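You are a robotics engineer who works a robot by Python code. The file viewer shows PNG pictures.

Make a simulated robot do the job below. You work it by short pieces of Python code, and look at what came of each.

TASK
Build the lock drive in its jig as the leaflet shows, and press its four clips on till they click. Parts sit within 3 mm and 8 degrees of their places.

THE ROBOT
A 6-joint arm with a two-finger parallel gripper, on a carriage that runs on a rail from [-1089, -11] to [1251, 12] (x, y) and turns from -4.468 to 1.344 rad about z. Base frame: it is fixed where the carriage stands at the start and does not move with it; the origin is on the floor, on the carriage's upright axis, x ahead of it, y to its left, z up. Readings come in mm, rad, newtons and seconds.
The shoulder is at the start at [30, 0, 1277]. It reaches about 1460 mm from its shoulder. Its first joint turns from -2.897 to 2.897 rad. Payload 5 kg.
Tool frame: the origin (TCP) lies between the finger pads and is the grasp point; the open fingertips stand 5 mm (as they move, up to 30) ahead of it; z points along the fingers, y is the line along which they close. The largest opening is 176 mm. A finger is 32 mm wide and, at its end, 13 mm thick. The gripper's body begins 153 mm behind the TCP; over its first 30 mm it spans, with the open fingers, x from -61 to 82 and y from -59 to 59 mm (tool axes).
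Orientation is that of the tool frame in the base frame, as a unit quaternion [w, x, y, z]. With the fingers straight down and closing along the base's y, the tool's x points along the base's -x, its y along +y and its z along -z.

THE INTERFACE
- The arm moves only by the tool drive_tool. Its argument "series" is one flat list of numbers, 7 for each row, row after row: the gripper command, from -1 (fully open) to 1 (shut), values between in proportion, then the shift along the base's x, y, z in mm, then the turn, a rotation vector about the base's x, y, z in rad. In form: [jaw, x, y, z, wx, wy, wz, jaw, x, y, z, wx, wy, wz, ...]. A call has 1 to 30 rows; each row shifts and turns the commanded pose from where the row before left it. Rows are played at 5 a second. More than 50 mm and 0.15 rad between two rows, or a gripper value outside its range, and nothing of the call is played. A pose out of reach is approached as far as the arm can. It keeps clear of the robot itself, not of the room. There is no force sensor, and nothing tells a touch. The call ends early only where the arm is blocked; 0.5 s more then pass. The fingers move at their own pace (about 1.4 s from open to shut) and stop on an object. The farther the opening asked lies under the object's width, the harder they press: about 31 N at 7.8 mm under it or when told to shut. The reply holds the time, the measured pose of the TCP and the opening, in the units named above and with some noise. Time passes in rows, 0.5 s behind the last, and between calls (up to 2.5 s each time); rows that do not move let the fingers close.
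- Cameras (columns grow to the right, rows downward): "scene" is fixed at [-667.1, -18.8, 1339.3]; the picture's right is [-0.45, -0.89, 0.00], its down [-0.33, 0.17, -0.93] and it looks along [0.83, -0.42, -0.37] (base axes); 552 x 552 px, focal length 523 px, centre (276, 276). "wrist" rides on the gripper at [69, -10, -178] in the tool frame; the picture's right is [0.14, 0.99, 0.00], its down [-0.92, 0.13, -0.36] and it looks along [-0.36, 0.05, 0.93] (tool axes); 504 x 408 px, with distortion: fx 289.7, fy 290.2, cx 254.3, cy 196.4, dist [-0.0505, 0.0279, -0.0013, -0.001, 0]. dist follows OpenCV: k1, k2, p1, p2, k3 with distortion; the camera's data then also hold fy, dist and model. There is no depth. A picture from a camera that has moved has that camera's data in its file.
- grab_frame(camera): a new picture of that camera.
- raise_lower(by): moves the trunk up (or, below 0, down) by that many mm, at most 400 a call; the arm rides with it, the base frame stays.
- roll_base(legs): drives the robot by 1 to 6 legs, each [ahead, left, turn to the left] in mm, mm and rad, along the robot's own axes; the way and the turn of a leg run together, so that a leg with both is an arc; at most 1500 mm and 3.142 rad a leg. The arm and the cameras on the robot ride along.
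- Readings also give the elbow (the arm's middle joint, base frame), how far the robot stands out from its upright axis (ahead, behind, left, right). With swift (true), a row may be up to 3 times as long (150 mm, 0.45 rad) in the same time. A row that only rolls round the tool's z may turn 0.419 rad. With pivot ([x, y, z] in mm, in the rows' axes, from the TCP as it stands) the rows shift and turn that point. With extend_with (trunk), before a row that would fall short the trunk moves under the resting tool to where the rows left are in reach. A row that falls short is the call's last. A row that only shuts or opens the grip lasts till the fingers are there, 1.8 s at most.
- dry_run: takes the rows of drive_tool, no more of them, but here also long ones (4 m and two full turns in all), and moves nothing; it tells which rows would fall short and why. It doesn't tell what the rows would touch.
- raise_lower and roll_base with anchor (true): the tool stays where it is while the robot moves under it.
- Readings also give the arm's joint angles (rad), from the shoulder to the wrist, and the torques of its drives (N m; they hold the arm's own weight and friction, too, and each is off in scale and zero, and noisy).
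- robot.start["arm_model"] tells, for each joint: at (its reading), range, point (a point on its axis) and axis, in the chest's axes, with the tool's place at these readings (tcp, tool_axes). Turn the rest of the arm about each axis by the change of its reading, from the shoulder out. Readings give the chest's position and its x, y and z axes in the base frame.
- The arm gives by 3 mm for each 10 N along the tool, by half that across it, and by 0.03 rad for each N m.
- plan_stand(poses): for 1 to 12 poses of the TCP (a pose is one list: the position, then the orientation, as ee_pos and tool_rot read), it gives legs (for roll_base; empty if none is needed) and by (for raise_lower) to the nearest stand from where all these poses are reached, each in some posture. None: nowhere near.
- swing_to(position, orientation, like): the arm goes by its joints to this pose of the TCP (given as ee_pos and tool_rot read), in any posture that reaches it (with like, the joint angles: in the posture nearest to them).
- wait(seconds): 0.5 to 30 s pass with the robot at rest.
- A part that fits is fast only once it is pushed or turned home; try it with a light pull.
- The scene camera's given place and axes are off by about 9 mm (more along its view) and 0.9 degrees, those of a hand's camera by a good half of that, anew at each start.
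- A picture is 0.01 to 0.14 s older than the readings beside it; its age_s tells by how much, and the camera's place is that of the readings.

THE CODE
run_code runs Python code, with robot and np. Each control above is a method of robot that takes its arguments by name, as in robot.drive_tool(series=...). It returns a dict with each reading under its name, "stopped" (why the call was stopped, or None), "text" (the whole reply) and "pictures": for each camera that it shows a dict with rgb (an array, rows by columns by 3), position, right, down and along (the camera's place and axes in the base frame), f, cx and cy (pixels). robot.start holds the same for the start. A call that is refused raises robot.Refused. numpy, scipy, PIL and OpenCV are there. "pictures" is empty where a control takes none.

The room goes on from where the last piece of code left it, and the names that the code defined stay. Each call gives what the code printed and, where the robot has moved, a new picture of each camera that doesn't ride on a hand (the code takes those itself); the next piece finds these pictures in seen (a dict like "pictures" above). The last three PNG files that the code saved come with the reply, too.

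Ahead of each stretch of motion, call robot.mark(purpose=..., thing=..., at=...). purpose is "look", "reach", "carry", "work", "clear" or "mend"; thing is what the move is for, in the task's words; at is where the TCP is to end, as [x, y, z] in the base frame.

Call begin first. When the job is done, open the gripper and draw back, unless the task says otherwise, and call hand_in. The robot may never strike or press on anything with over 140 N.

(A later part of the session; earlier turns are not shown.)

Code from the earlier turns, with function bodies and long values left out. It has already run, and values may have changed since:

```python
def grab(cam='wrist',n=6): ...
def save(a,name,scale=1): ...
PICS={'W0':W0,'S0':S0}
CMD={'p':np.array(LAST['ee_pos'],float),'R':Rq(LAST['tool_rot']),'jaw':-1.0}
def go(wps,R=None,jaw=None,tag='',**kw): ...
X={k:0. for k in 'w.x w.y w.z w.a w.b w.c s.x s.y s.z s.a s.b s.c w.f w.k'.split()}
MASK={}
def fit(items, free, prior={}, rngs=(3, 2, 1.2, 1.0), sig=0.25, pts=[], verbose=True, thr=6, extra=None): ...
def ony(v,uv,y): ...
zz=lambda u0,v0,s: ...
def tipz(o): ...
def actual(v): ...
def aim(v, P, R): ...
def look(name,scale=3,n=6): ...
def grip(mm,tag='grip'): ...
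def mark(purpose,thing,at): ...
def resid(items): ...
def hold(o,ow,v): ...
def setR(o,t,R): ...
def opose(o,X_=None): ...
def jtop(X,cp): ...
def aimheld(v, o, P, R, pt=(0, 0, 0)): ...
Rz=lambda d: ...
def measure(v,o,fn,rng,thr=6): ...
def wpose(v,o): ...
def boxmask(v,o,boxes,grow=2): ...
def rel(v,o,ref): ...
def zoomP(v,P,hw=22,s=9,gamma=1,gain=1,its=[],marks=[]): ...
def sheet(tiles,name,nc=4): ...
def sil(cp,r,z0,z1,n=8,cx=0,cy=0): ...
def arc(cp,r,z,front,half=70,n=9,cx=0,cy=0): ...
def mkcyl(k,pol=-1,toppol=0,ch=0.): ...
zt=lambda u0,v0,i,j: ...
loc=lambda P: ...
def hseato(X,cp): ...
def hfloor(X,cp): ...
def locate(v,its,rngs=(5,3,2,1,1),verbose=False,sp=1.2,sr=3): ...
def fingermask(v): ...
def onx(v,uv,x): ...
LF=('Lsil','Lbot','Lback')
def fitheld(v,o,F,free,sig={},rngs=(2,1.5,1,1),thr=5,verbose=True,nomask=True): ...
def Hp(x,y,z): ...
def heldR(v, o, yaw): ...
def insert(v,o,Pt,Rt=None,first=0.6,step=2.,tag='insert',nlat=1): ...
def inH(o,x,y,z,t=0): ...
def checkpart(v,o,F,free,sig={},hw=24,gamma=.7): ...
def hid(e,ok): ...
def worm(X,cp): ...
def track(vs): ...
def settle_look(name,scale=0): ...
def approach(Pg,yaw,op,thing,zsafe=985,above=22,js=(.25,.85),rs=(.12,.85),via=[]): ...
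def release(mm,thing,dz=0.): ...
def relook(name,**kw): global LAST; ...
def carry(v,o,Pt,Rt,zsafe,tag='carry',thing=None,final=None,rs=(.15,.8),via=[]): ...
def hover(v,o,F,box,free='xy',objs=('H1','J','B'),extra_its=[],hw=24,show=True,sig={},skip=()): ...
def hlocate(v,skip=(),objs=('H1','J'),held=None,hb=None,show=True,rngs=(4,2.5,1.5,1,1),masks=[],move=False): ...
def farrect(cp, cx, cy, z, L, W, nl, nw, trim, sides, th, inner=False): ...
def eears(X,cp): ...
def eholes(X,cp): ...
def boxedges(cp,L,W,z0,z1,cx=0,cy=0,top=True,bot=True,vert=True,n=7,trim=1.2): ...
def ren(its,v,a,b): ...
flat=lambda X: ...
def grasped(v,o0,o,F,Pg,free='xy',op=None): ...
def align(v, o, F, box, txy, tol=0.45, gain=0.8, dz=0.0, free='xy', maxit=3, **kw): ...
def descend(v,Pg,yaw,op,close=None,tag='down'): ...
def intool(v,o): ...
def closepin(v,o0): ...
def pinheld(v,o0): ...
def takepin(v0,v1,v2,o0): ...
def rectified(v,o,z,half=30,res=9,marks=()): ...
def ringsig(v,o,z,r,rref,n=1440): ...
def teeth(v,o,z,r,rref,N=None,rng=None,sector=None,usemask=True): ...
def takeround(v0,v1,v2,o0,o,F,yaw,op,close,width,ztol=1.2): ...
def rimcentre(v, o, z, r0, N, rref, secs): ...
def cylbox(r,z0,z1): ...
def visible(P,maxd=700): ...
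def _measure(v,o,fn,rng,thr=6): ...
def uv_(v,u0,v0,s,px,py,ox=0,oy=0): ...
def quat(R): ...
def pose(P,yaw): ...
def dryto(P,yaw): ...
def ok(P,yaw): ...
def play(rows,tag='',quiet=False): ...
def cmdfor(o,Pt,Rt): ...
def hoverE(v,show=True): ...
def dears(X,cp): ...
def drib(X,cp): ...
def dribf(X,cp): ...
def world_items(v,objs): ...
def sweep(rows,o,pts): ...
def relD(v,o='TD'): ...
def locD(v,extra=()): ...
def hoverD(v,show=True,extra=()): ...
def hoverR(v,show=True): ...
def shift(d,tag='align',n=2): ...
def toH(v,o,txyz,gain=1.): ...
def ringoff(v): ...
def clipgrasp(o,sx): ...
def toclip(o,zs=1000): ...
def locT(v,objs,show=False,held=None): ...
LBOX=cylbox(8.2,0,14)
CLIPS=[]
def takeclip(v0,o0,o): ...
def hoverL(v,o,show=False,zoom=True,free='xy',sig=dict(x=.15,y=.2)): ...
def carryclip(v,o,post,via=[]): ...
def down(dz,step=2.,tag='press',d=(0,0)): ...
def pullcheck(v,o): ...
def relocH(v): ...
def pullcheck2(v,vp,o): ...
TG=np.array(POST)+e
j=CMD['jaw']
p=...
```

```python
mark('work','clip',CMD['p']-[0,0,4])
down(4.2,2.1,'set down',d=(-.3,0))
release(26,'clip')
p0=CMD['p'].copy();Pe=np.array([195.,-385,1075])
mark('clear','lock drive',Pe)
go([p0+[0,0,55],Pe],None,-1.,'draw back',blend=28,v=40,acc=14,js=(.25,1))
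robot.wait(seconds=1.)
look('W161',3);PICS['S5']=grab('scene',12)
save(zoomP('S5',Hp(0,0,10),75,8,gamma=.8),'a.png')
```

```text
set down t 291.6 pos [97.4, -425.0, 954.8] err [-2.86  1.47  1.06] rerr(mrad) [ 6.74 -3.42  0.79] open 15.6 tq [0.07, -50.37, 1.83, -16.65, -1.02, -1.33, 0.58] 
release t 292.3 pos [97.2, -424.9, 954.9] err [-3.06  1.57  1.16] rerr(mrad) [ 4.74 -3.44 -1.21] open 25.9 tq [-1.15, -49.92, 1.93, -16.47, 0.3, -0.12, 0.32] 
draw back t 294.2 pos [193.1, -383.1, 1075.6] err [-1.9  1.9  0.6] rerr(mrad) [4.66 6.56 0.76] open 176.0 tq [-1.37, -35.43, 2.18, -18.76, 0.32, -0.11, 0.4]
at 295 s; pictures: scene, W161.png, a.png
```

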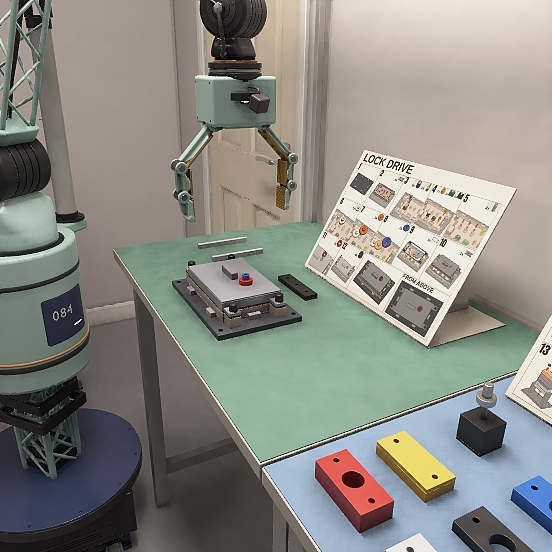

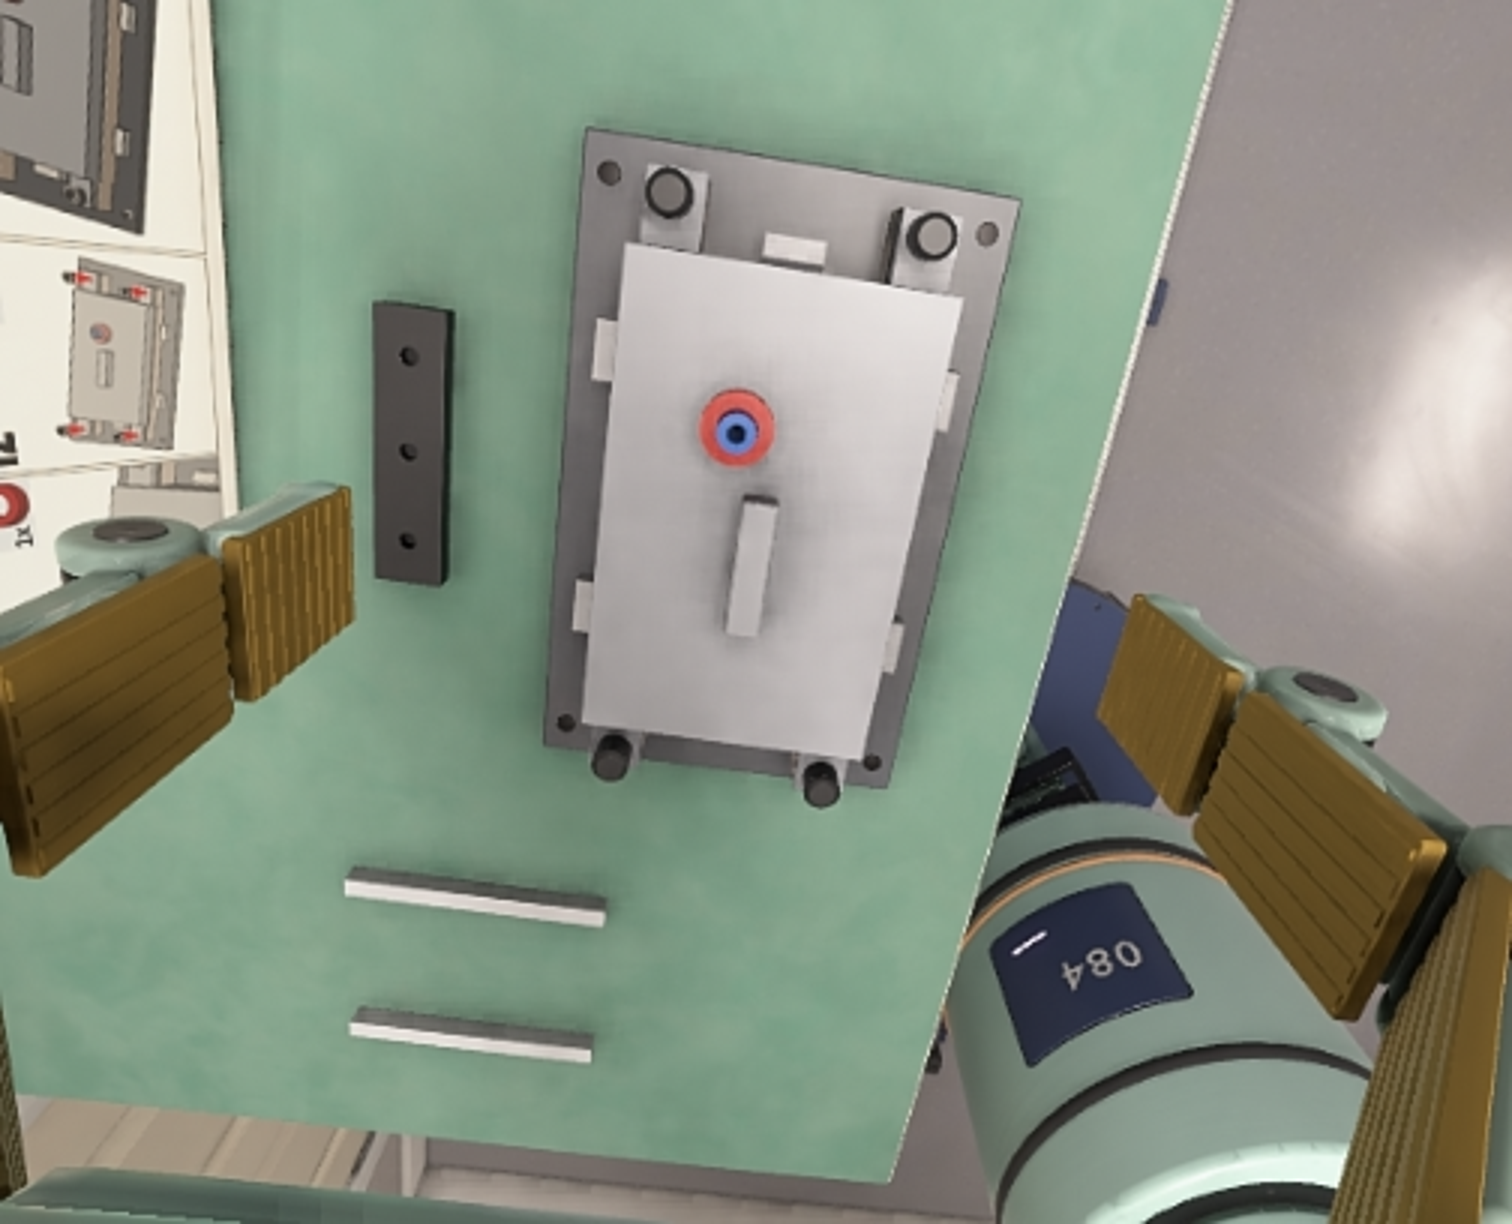

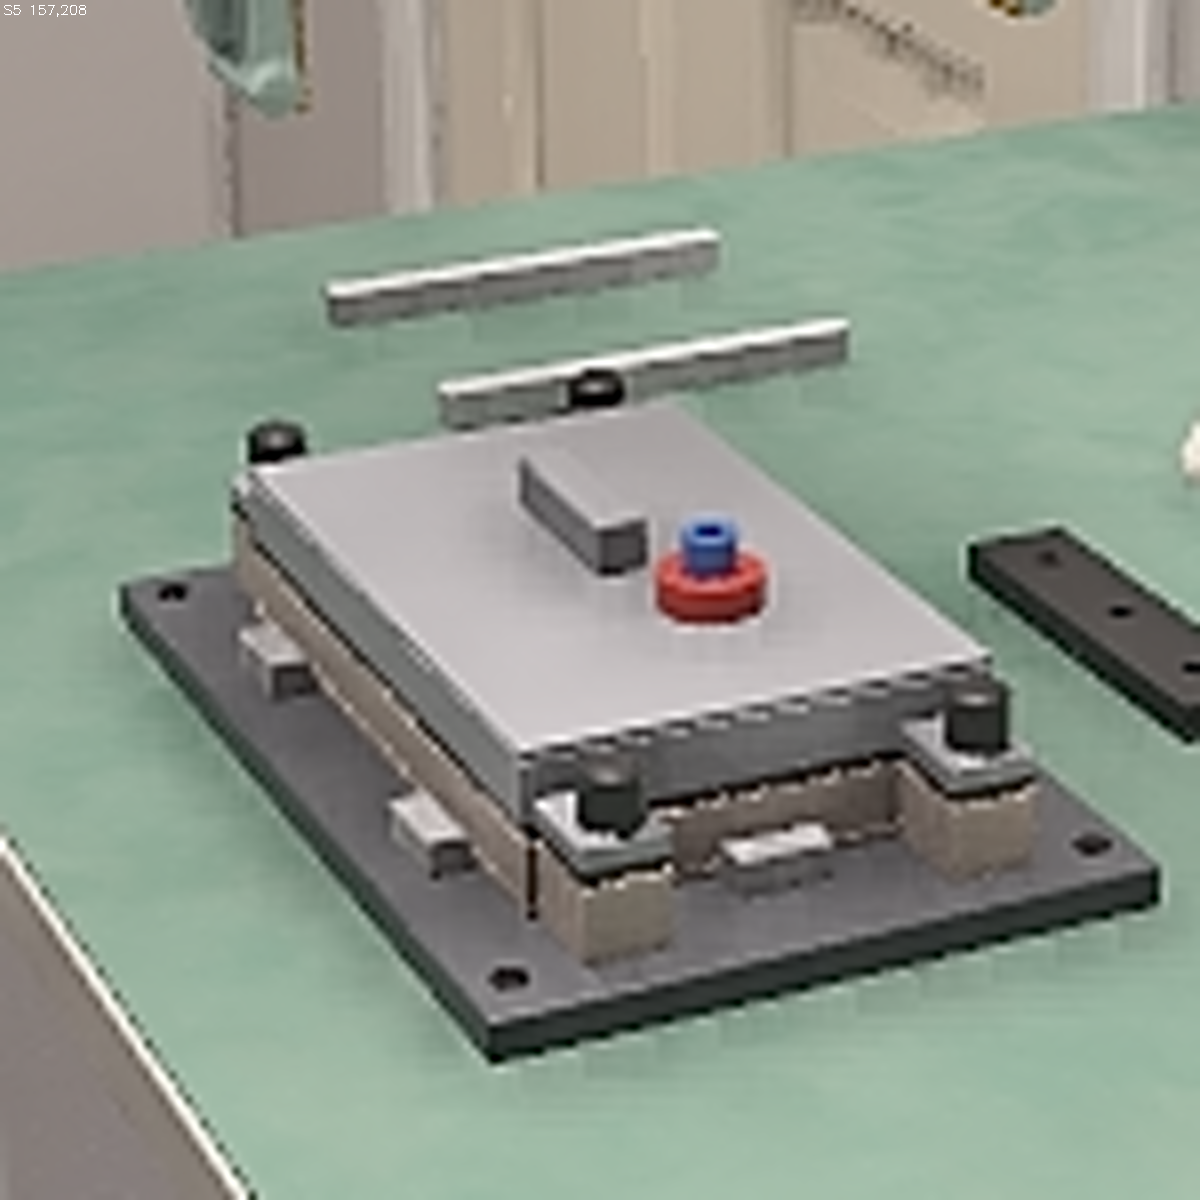

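```python
inH('K_4',-113,-46,10.8);CLIPS.append(('K_4',LBOX));inH('R1',-39,-12,23.3)
it=hlocate('W161',objs=('J','B'),show=False,masks=CLIPS)
m=MASK['W161'].copy()
for o_,bx in CLIPS: m|=boxmask('W161',o_,bx,2)
MASK[('W161','D1')]=m
ms=np.zeros(PICS['S5']['img'].shape[:2],bool)
for o_,bx in CLIPS: ms|=boxmask('S5',o_,bx,1)
MASK[('S5','D1')]=ms
itD=[(v,'D1',f) for v in('W161','S5') for f in(('Dtop','Dears') if v=='W161' else ('Dtop',))]
pr={'D1.'+k:(X['D1.'+k],s) for k,s in zip('xyzabt',(2,2,3,2,2,1))};fit(itD,list(pr),pr,rngs=(1.5,1,1))
t,R=opose('D1');tj,Rj=opose('J');print('cover in jig',Rj.T@(t-tj),X['D1.t']-180-X['J.t'],'above rim',t[2]-X['H1.z'])
itK=[]
for k in('K_1','K_2','K_3','K_4'):
    i=[('W161',k,f) for f in LF]+[('S5',k,f) for f in(LF if k in('K_1','K_4') else ('Lback',))];itK+=i
    fit(i,[k+'.x',k+'.y',k+'.z'],{},rngs=(1.5,1,1),thr=4,verbose=False);print(k,rel('W161',k,'H1')[0])
iR=[(v,'R1',f) for v in('W161','S5') for f in('Rback','Rfront','Rbot')]
fit(iR,['R1.x','R1.y','R1.z'],{},rngs=(1.5,1,1),verbose=False);print('ring',rel('W161','R1','H1')[0])
iU=[(v,'GB1',f) for v in('W161','S5') for f in('Uhole','Uedge')]
fit(iU,['GB1.x','GB1.y','GB1.z'],{},rngs=(1.5,1,1),verbose=False);print('blue gear',rel('W161','GB1','H1')[0])
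save(zoomP('S5',Hp(0,0,10),75,8,gamma=.8,its=itD+itK+iR+iU),'a.png')
save(np.concatenate([PICS['S0']['img'],PICS['S5']['img']],1),'b.png',1.6)
```

```text
n 163 mad px 0.165 W161.x=0.38(0.25) W161.y=-0.90(0.23) W161.z=0.77(0.14) W161.a=2.55(1.13) W161.b=-1.16(1.27) W161.c=-0.74(0.35)
n 246 mad px 0.161 D1.x=214.46(0.05) D1.y=-377.32(0.03) D1.z=915.12(0.06) D1.a=-0.05(0.08) D1.b=-0.01(0.04) D1.t=180.34(0.03)
cover in jig [-0.76  0.01 23.45] -0.2929302471471229 above rim 3.9962601220828446
K_1 [-113.29   46.04   11.13]
K_2 [111.86 -46.94  12.05]
K_3 [112.79  45.12  11.16]
K_4 [-113.62  -46.1    10.94]
ring [-38.78 -12.35  23.55]
blue gear [-39.17 -12.34   9.74]
at 295 s; pictures: a.png, b.png
```

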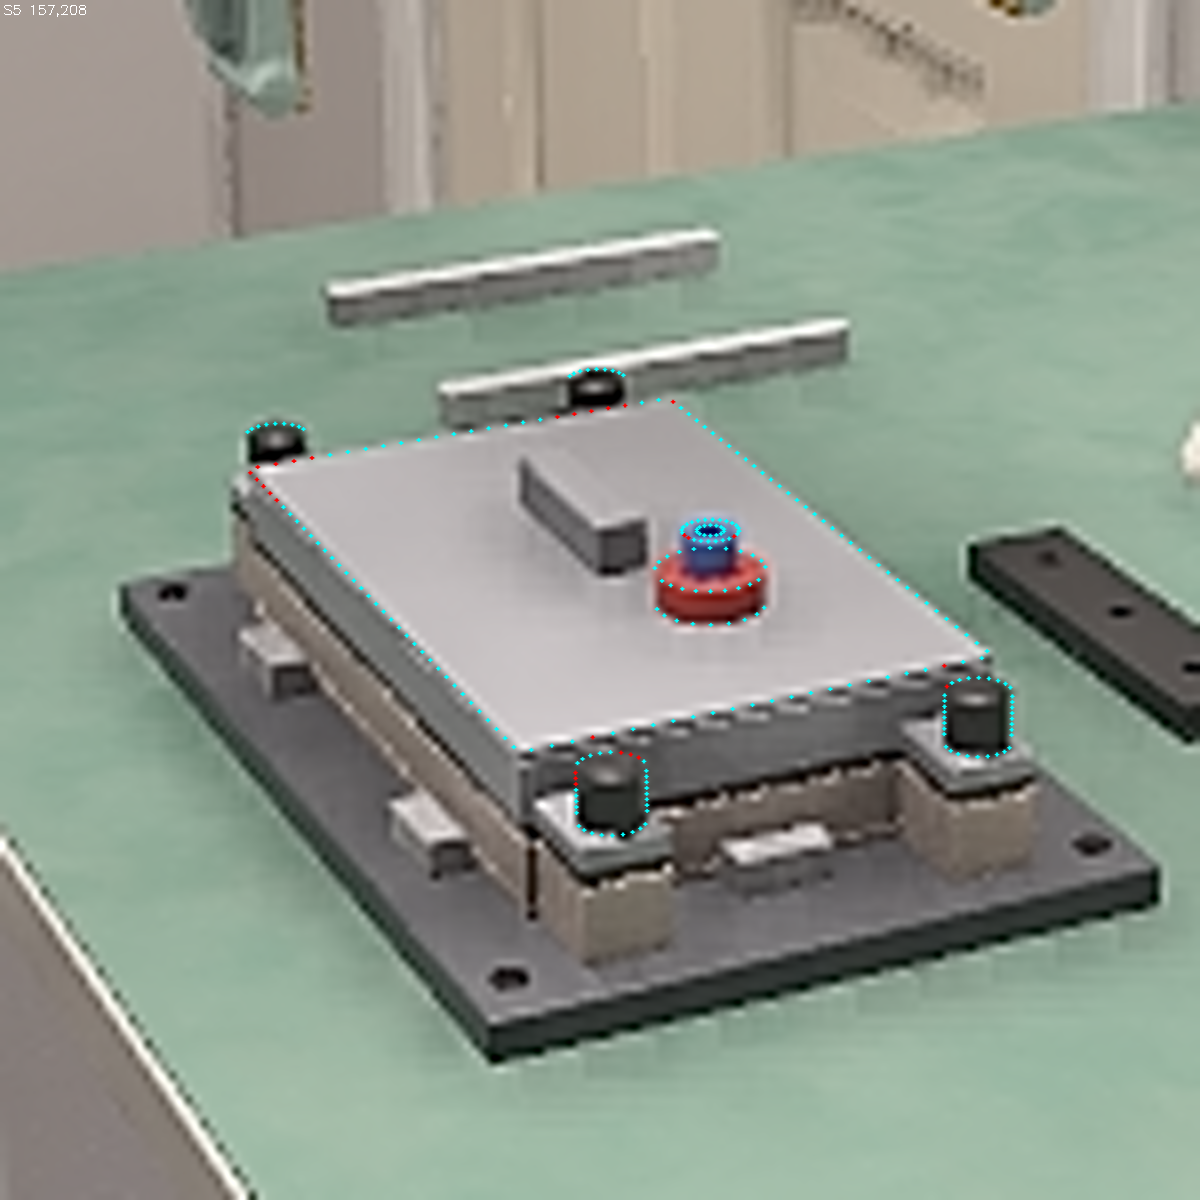

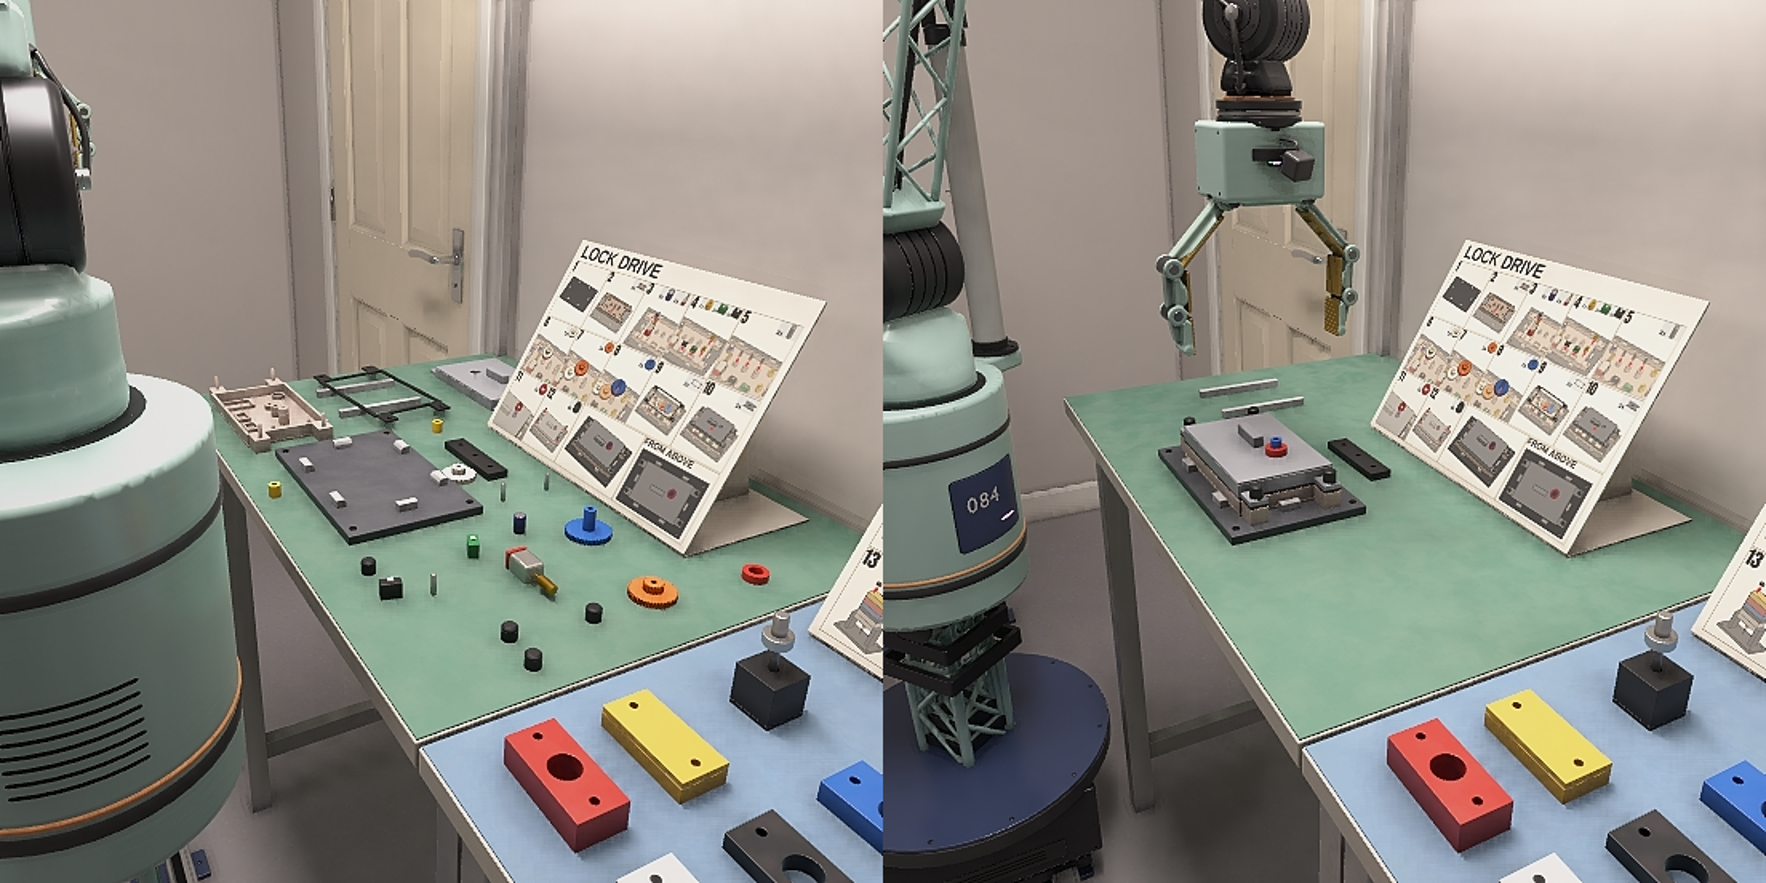

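Request:
hand_in()

```text
Handed in.
```

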